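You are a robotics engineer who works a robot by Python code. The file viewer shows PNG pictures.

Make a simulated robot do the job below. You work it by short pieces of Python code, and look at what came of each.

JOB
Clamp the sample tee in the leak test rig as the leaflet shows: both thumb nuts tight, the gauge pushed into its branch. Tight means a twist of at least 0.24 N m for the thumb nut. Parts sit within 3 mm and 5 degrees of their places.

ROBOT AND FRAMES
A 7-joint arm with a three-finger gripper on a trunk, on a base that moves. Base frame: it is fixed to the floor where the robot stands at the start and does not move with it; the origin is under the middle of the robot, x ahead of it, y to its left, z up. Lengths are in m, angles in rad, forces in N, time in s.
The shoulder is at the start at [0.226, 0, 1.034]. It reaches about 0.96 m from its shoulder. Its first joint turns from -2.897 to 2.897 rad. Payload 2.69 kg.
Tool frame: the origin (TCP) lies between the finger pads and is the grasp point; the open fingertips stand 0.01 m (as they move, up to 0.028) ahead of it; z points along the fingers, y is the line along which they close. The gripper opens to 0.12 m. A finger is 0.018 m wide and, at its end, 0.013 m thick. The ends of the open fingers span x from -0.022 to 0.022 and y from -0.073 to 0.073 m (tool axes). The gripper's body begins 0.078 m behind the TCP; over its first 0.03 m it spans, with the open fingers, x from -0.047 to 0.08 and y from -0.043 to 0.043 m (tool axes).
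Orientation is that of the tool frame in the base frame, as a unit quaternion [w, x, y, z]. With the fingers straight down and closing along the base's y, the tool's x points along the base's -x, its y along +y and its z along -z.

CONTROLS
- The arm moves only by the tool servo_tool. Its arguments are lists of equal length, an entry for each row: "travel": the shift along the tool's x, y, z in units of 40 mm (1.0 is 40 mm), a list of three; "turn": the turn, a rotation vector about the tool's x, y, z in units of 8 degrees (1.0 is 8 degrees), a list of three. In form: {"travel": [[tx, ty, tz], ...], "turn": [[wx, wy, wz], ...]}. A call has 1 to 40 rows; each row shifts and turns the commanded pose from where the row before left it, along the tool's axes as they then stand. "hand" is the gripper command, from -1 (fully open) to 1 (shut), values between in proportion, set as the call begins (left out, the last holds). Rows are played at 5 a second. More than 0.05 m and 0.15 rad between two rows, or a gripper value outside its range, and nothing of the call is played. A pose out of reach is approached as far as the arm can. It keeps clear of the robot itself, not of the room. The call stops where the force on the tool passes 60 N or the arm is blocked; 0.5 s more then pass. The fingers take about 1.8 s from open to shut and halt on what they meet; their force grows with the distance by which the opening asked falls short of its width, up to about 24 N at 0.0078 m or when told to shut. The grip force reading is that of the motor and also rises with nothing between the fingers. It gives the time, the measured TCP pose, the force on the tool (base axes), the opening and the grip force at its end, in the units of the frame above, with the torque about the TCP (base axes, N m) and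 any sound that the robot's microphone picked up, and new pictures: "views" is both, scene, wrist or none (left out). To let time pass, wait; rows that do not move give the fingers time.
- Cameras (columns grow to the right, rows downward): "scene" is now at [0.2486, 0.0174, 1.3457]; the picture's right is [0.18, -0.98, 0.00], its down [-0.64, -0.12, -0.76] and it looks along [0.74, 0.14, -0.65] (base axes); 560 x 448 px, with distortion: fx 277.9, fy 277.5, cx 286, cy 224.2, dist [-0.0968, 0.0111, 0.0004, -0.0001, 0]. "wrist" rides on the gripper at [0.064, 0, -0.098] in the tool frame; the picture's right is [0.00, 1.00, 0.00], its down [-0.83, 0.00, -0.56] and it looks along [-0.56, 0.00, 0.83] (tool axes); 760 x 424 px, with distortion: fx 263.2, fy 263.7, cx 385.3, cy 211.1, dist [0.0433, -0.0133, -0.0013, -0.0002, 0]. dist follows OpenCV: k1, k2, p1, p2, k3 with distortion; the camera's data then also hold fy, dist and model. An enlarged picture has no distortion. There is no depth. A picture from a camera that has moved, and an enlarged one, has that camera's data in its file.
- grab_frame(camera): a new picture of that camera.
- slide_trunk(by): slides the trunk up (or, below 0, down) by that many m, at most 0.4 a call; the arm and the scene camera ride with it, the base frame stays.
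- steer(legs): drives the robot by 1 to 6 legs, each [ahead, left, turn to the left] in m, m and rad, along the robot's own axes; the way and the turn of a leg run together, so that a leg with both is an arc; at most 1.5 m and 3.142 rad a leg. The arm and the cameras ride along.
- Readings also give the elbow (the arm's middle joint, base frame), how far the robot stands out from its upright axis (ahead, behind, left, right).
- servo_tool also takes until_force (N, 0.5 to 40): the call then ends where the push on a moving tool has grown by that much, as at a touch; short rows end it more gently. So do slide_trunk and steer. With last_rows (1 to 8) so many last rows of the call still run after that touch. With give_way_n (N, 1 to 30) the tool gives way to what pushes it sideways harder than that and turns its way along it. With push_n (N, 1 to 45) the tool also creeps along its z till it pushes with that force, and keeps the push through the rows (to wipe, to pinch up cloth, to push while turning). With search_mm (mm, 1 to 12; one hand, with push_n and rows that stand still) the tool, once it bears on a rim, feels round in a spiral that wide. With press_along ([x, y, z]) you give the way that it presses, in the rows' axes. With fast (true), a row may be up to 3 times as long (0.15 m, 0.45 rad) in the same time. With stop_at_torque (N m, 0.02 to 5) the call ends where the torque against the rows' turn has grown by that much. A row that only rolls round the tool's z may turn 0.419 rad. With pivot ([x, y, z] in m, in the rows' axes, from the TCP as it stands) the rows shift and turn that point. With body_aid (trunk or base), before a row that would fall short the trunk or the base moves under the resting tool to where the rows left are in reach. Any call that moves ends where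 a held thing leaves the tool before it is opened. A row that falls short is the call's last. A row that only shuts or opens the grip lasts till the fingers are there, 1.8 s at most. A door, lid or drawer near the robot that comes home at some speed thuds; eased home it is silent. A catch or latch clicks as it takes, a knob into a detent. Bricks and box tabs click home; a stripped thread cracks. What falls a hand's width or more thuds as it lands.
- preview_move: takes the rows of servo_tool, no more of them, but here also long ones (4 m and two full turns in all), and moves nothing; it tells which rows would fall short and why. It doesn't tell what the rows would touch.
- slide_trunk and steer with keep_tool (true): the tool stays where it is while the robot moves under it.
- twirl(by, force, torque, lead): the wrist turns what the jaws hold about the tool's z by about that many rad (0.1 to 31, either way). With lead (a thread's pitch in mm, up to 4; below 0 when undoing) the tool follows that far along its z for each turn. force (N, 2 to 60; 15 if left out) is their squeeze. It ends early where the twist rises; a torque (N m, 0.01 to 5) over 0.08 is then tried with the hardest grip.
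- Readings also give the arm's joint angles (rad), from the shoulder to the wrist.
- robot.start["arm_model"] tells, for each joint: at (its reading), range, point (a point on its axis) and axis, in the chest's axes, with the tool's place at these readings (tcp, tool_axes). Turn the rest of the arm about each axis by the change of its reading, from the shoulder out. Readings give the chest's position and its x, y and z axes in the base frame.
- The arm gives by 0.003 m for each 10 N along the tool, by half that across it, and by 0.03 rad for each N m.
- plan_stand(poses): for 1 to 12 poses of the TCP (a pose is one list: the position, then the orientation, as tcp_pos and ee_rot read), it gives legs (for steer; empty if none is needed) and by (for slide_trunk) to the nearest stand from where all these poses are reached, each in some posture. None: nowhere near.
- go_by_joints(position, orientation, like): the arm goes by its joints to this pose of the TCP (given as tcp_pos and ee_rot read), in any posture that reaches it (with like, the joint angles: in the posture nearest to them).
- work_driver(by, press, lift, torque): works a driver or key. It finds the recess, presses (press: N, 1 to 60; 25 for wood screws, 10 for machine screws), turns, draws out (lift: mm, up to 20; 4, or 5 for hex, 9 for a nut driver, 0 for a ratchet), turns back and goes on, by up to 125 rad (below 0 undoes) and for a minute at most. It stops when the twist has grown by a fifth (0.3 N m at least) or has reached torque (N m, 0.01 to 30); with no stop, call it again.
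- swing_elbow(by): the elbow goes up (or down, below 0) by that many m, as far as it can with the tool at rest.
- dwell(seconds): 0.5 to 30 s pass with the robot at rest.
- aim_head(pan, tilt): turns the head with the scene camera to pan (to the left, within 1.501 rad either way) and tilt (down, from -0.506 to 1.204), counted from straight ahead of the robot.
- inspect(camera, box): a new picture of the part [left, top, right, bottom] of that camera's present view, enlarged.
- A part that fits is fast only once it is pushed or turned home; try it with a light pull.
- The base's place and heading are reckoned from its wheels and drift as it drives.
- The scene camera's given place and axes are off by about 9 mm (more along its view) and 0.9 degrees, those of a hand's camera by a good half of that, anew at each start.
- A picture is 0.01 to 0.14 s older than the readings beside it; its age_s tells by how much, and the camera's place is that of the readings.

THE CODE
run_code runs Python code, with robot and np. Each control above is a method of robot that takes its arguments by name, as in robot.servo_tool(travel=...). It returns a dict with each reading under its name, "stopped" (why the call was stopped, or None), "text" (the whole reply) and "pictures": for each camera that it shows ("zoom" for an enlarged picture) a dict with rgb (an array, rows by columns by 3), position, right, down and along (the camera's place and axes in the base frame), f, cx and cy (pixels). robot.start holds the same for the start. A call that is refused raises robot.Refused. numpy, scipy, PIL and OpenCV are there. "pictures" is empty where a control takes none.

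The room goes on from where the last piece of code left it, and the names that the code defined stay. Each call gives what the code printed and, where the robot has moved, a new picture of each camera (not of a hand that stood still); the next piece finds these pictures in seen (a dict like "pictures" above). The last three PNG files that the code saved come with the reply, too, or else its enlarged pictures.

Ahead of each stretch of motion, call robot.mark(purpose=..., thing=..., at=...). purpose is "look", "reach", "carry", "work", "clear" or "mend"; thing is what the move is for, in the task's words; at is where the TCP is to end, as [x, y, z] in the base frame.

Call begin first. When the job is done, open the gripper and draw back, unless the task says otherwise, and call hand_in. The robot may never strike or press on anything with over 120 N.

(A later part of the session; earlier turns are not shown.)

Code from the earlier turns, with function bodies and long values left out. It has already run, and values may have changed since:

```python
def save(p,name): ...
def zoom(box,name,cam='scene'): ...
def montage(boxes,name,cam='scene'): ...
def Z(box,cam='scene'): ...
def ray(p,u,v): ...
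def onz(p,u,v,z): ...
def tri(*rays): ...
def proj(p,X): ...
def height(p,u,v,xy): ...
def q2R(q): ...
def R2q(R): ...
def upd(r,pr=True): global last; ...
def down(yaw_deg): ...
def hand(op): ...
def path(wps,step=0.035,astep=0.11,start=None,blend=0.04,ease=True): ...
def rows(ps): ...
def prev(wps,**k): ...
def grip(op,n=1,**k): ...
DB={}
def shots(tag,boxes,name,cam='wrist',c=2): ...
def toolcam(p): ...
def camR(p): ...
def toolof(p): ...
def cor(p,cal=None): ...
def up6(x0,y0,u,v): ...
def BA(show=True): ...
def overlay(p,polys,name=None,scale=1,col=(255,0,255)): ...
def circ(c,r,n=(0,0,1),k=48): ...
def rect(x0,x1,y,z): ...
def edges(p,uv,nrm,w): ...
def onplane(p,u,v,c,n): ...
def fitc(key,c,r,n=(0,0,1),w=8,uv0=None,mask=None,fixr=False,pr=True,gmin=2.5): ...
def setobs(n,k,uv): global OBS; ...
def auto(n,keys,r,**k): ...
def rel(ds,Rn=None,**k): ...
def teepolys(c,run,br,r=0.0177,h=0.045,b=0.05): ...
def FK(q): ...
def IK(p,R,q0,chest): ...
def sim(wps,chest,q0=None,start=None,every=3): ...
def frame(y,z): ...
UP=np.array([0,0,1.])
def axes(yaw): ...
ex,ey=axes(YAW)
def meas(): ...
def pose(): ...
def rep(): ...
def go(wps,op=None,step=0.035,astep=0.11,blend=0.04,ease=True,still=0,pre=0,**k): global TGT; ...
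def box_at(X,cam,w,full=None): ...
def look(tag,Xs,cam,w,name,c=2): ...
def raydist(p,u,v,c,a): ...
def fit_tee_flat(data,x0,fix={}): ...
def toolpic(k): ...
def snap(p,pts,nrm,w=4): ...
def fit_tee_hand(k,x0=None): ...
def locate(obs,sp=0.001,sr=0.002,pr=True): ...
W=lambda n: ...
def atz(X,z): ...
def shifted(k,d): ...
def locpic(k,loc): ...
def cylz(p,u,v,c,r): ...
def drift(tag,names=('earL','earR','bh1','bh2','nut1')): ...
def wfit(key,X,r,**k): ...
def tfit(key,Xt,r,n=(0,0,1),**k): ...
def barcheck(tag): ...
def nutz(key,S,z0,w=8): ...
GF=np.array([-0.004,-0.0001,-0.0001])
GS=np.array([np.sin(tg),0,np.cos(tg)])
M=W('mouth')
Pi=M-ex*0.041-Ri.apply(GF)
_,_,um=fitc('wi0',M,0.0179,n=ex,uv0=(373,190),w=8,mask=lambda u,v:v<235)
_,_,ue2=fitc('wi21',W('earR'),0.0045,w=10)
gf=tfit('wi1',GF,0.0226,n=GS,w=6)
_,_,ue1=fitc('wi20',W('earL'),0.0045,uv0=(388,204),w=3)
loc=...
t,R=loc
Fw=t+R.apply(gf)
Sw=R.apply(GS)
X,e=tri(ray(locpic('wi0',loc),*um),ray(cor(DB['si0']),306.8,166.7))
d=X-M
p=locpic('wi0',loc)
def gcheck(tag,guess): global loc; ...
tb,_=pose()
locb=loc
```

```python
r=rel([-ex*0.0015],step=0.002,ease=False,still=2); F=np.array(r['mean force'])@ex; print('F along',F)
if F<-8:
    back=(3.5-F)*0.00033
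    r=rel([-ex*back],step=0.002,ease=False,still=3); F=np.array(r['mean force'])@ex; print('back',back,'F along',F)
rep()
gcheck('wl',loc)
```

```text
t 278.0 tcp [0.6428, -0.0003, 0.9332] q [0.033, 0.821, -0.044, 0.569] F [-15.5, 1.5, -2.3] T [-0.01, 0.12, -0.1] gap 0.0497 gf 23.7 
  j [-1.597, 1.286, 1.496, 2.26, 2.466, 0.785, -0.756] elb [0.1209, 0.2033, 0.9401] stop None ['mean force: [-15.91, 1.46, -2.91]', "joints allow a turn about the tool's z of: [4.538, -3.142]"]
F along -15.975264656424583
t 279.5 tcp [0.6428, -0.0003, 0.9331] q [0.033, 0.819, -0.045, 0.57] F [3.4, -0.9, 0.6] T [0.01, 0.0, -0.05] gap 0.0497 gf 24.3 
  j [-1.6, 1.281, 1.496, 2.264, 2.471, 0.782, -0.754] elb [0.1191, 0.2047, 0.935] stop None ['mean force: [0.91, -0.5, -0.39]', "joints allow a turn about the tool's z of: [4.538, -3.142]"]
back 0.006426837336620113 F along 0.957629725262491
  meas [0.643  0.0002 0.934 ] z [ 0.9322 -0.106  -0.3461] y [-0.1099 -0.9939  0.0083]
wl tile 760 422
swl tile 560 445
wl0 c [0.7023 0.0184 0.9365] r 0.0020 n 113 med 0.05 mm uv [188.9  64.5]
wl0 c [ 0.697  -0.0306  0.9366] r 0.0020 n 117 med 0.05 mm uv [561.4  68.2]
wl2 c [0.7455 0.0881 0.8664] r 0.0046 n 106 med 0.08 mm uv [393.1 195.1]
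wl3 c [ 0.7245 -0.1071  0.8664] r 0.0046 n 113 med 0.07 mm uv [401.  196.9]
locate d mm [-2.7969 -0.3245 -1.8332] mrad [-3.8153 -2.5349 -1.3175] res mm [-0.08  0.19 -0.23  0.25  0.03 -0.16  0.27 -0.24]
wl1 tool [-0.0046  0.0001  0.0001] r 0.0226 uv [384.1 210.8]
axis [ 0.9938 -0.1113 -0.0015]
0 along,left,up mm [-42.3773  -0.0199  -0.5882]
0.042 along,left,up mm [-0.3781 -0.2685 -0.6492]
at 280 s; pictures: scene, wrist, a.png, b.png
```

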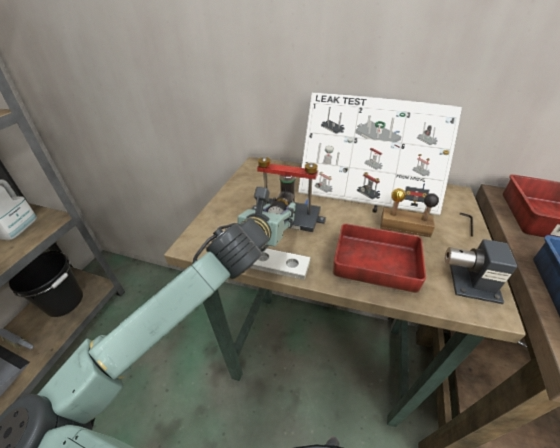

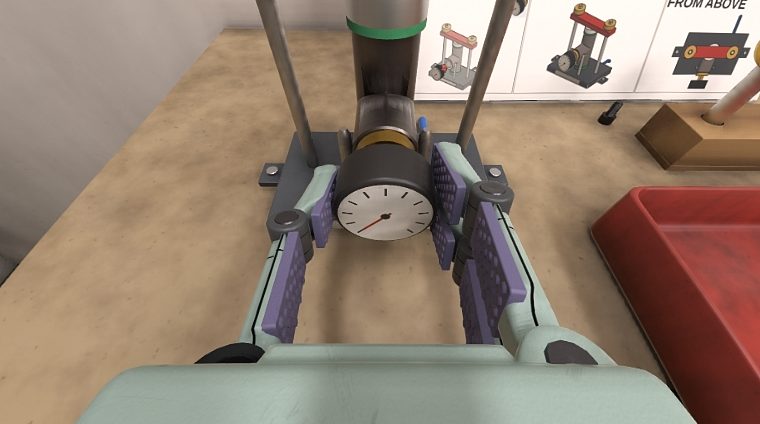

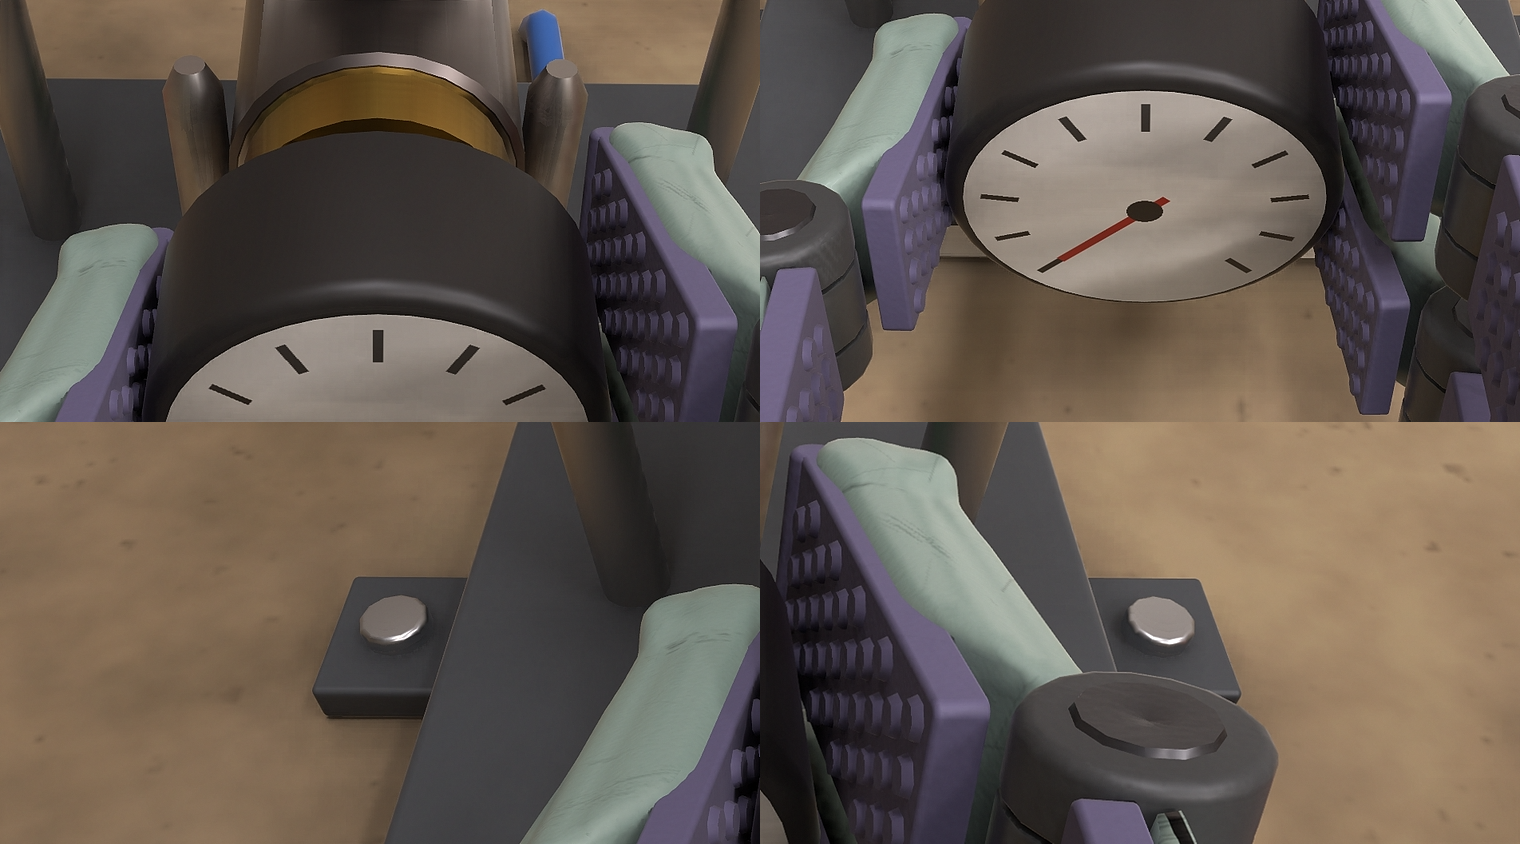

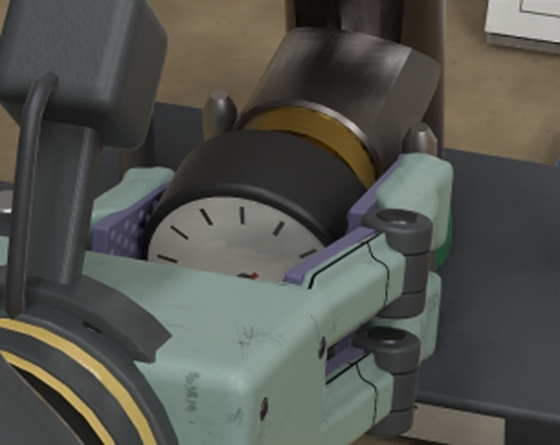

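```python
t,R=pose(); end=t-ex*0.075+UP*0.075
wps=[(t-R.apply([0,0,0.045]),R),(end,R)]
r=prev(wps,step=0.025,blend=0.015)
if 'every row is in reach' in r['text']:
    robot.mark(purpose='clear',thing='gauge',at=[float(x) for x in end])
    r=grip(0.075)
    r=go(wps,op=0.12,step=0.025,blend=0.015); rep()
    look('sz',[atz(W('spig'),0.955)-ex*0.03],'scene',95,'a.png')
    shots('wz',[[215,20,555,210],[260,110,510,250]],'b.png')
```

```text
7 rows
every row is in reach
t 280.3 tcp [0.6424, 0.0018, 0.9341] q [0.033, 0.819, -0.045, 0.57] F [-0.5, -0.3, -0.7] T [0.01, -0.02, -0.01] gap 0.0746 gf 0.0 
  j [-1.604, 1.279, 1.499, 2.262, 2.471, 0.778, -0.752] elb [0.1191, 0.2042, 0.9344] stop None ['mean force: [0.78, -0.34, 0.31]', "joints allow a turn about the tool's z of: [4.538, -3.142]"]
t 282.3 tcp [0.5676, 0.0076, 1.0086] q [0.032, 0.819, -0.044, 0.571] F [-0.9, -0.2, -0.4] T [0.01, -0.04, -0.01] gap 0.1198 gf 0.1 
  j [-1.785, 1.431, 1.335, 2.442, 2.211, 0.81, -0.761] elb [0.0523, 0.2161, 0.9955] stop None ["joints allow a turn about the tool's z of: [1.571, -2.967]"]
  meas [0.5678 0.0071 1.0081] z [ 0.9327 -0.1034 -0.3457] y [-0.1074 -0.9942  0.0075]
sz tile 560 445
wz tile 760 422
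at 282 s; pictures: scene, wrist, a.png, b.png
```

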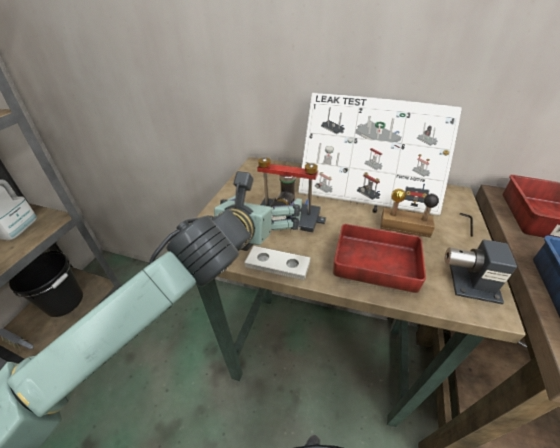

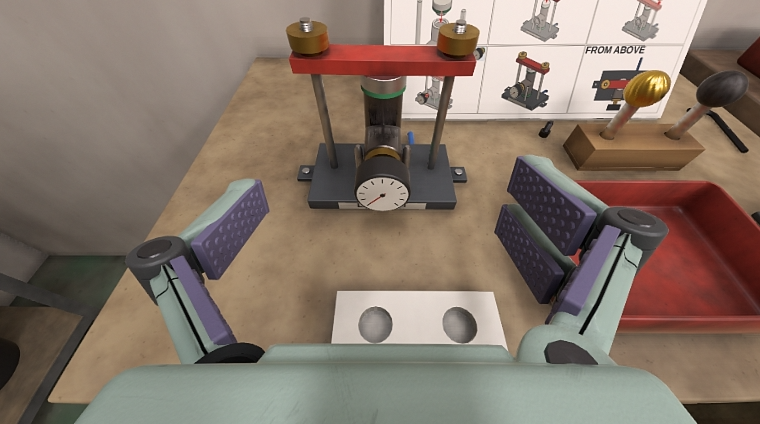

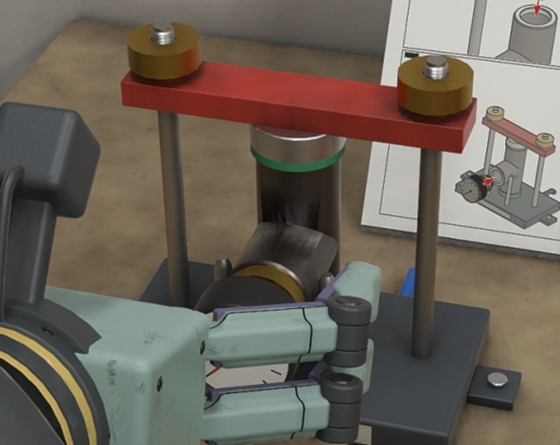

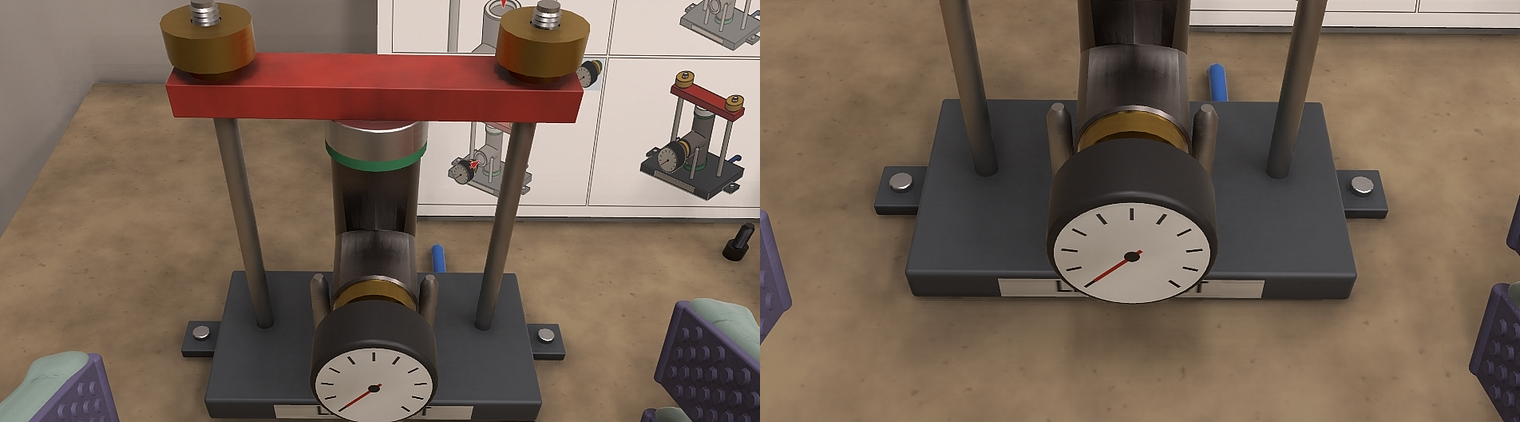

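```python
loc=locate([('wz1',W('earL'),(141,181)),('wz1',W('earR'),(602,185)),('wz1',W('pinL'),(298,106)),('wz1',W('pinR'),(450,108))],sp=0.003,sr=0.004)
p=locpic('wz1',loc); d=onplane(p,372,257,M-ex*0.0425,ex)-M; print('dial centre left,up mm',d@ey*1000,d[2]*1000)
p=cor(DB['sz0']); mid=(W('studL')+W('studR'))/2
a=onplane(p,122,82,mid-ex*0.0135,ex); b=onplane(p,464,128,mid-ex*0.0135,ex); print('bar ends',a,b,'tilt deg',np.degrees((a[2]-b[2])/0.152))
look('sy',[atz(W('studL'),1.015),atz(W('studR'),1.015)],'scene',47,'a.png')
nutz('sy0',W('studL'),1.02); nutz('sy1',W('studR'),1.02)
```

```text
locate d mm [-3.0469 -0.1865 -2.235 ] mrad [-7.6558 -5.8645 -3.776 ] res mm [-0.06 -0.29  0.48 -0.28  0.26  0.34 -0.68  0.27]
dial centre left,up mm 0.5101723330412427 -0.6135314515042234
bar ends [0.725  0.0668 1.0038] [ 0.7091 -0.0831  1.0044] tilt deg -0.1959660186621103
sy tile 560 445
sy0 nut top [0.7368 0.0505 1.02  ]
sy1 nut top [ 0.7241 -0.0688  1.0206]
at 282 s; pictures: a.png
```

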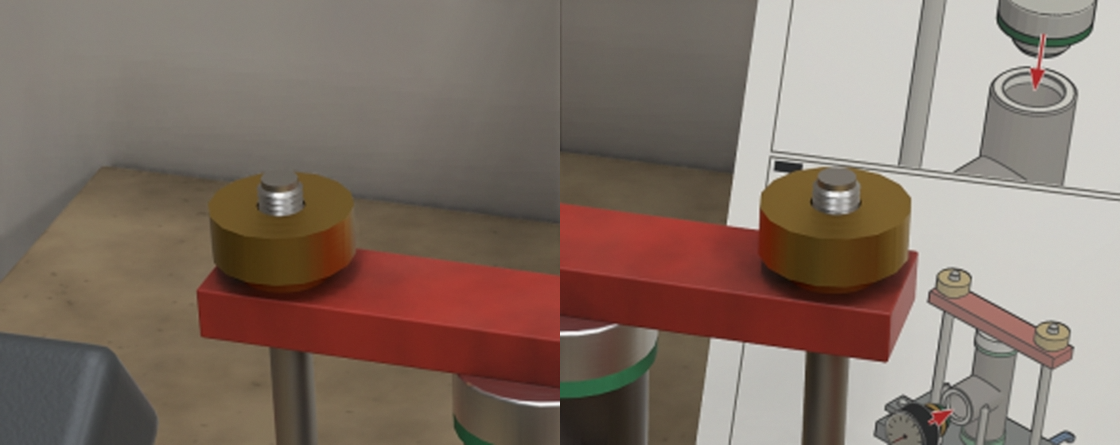

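Request:
hand_in()

```text
Handed in.
```

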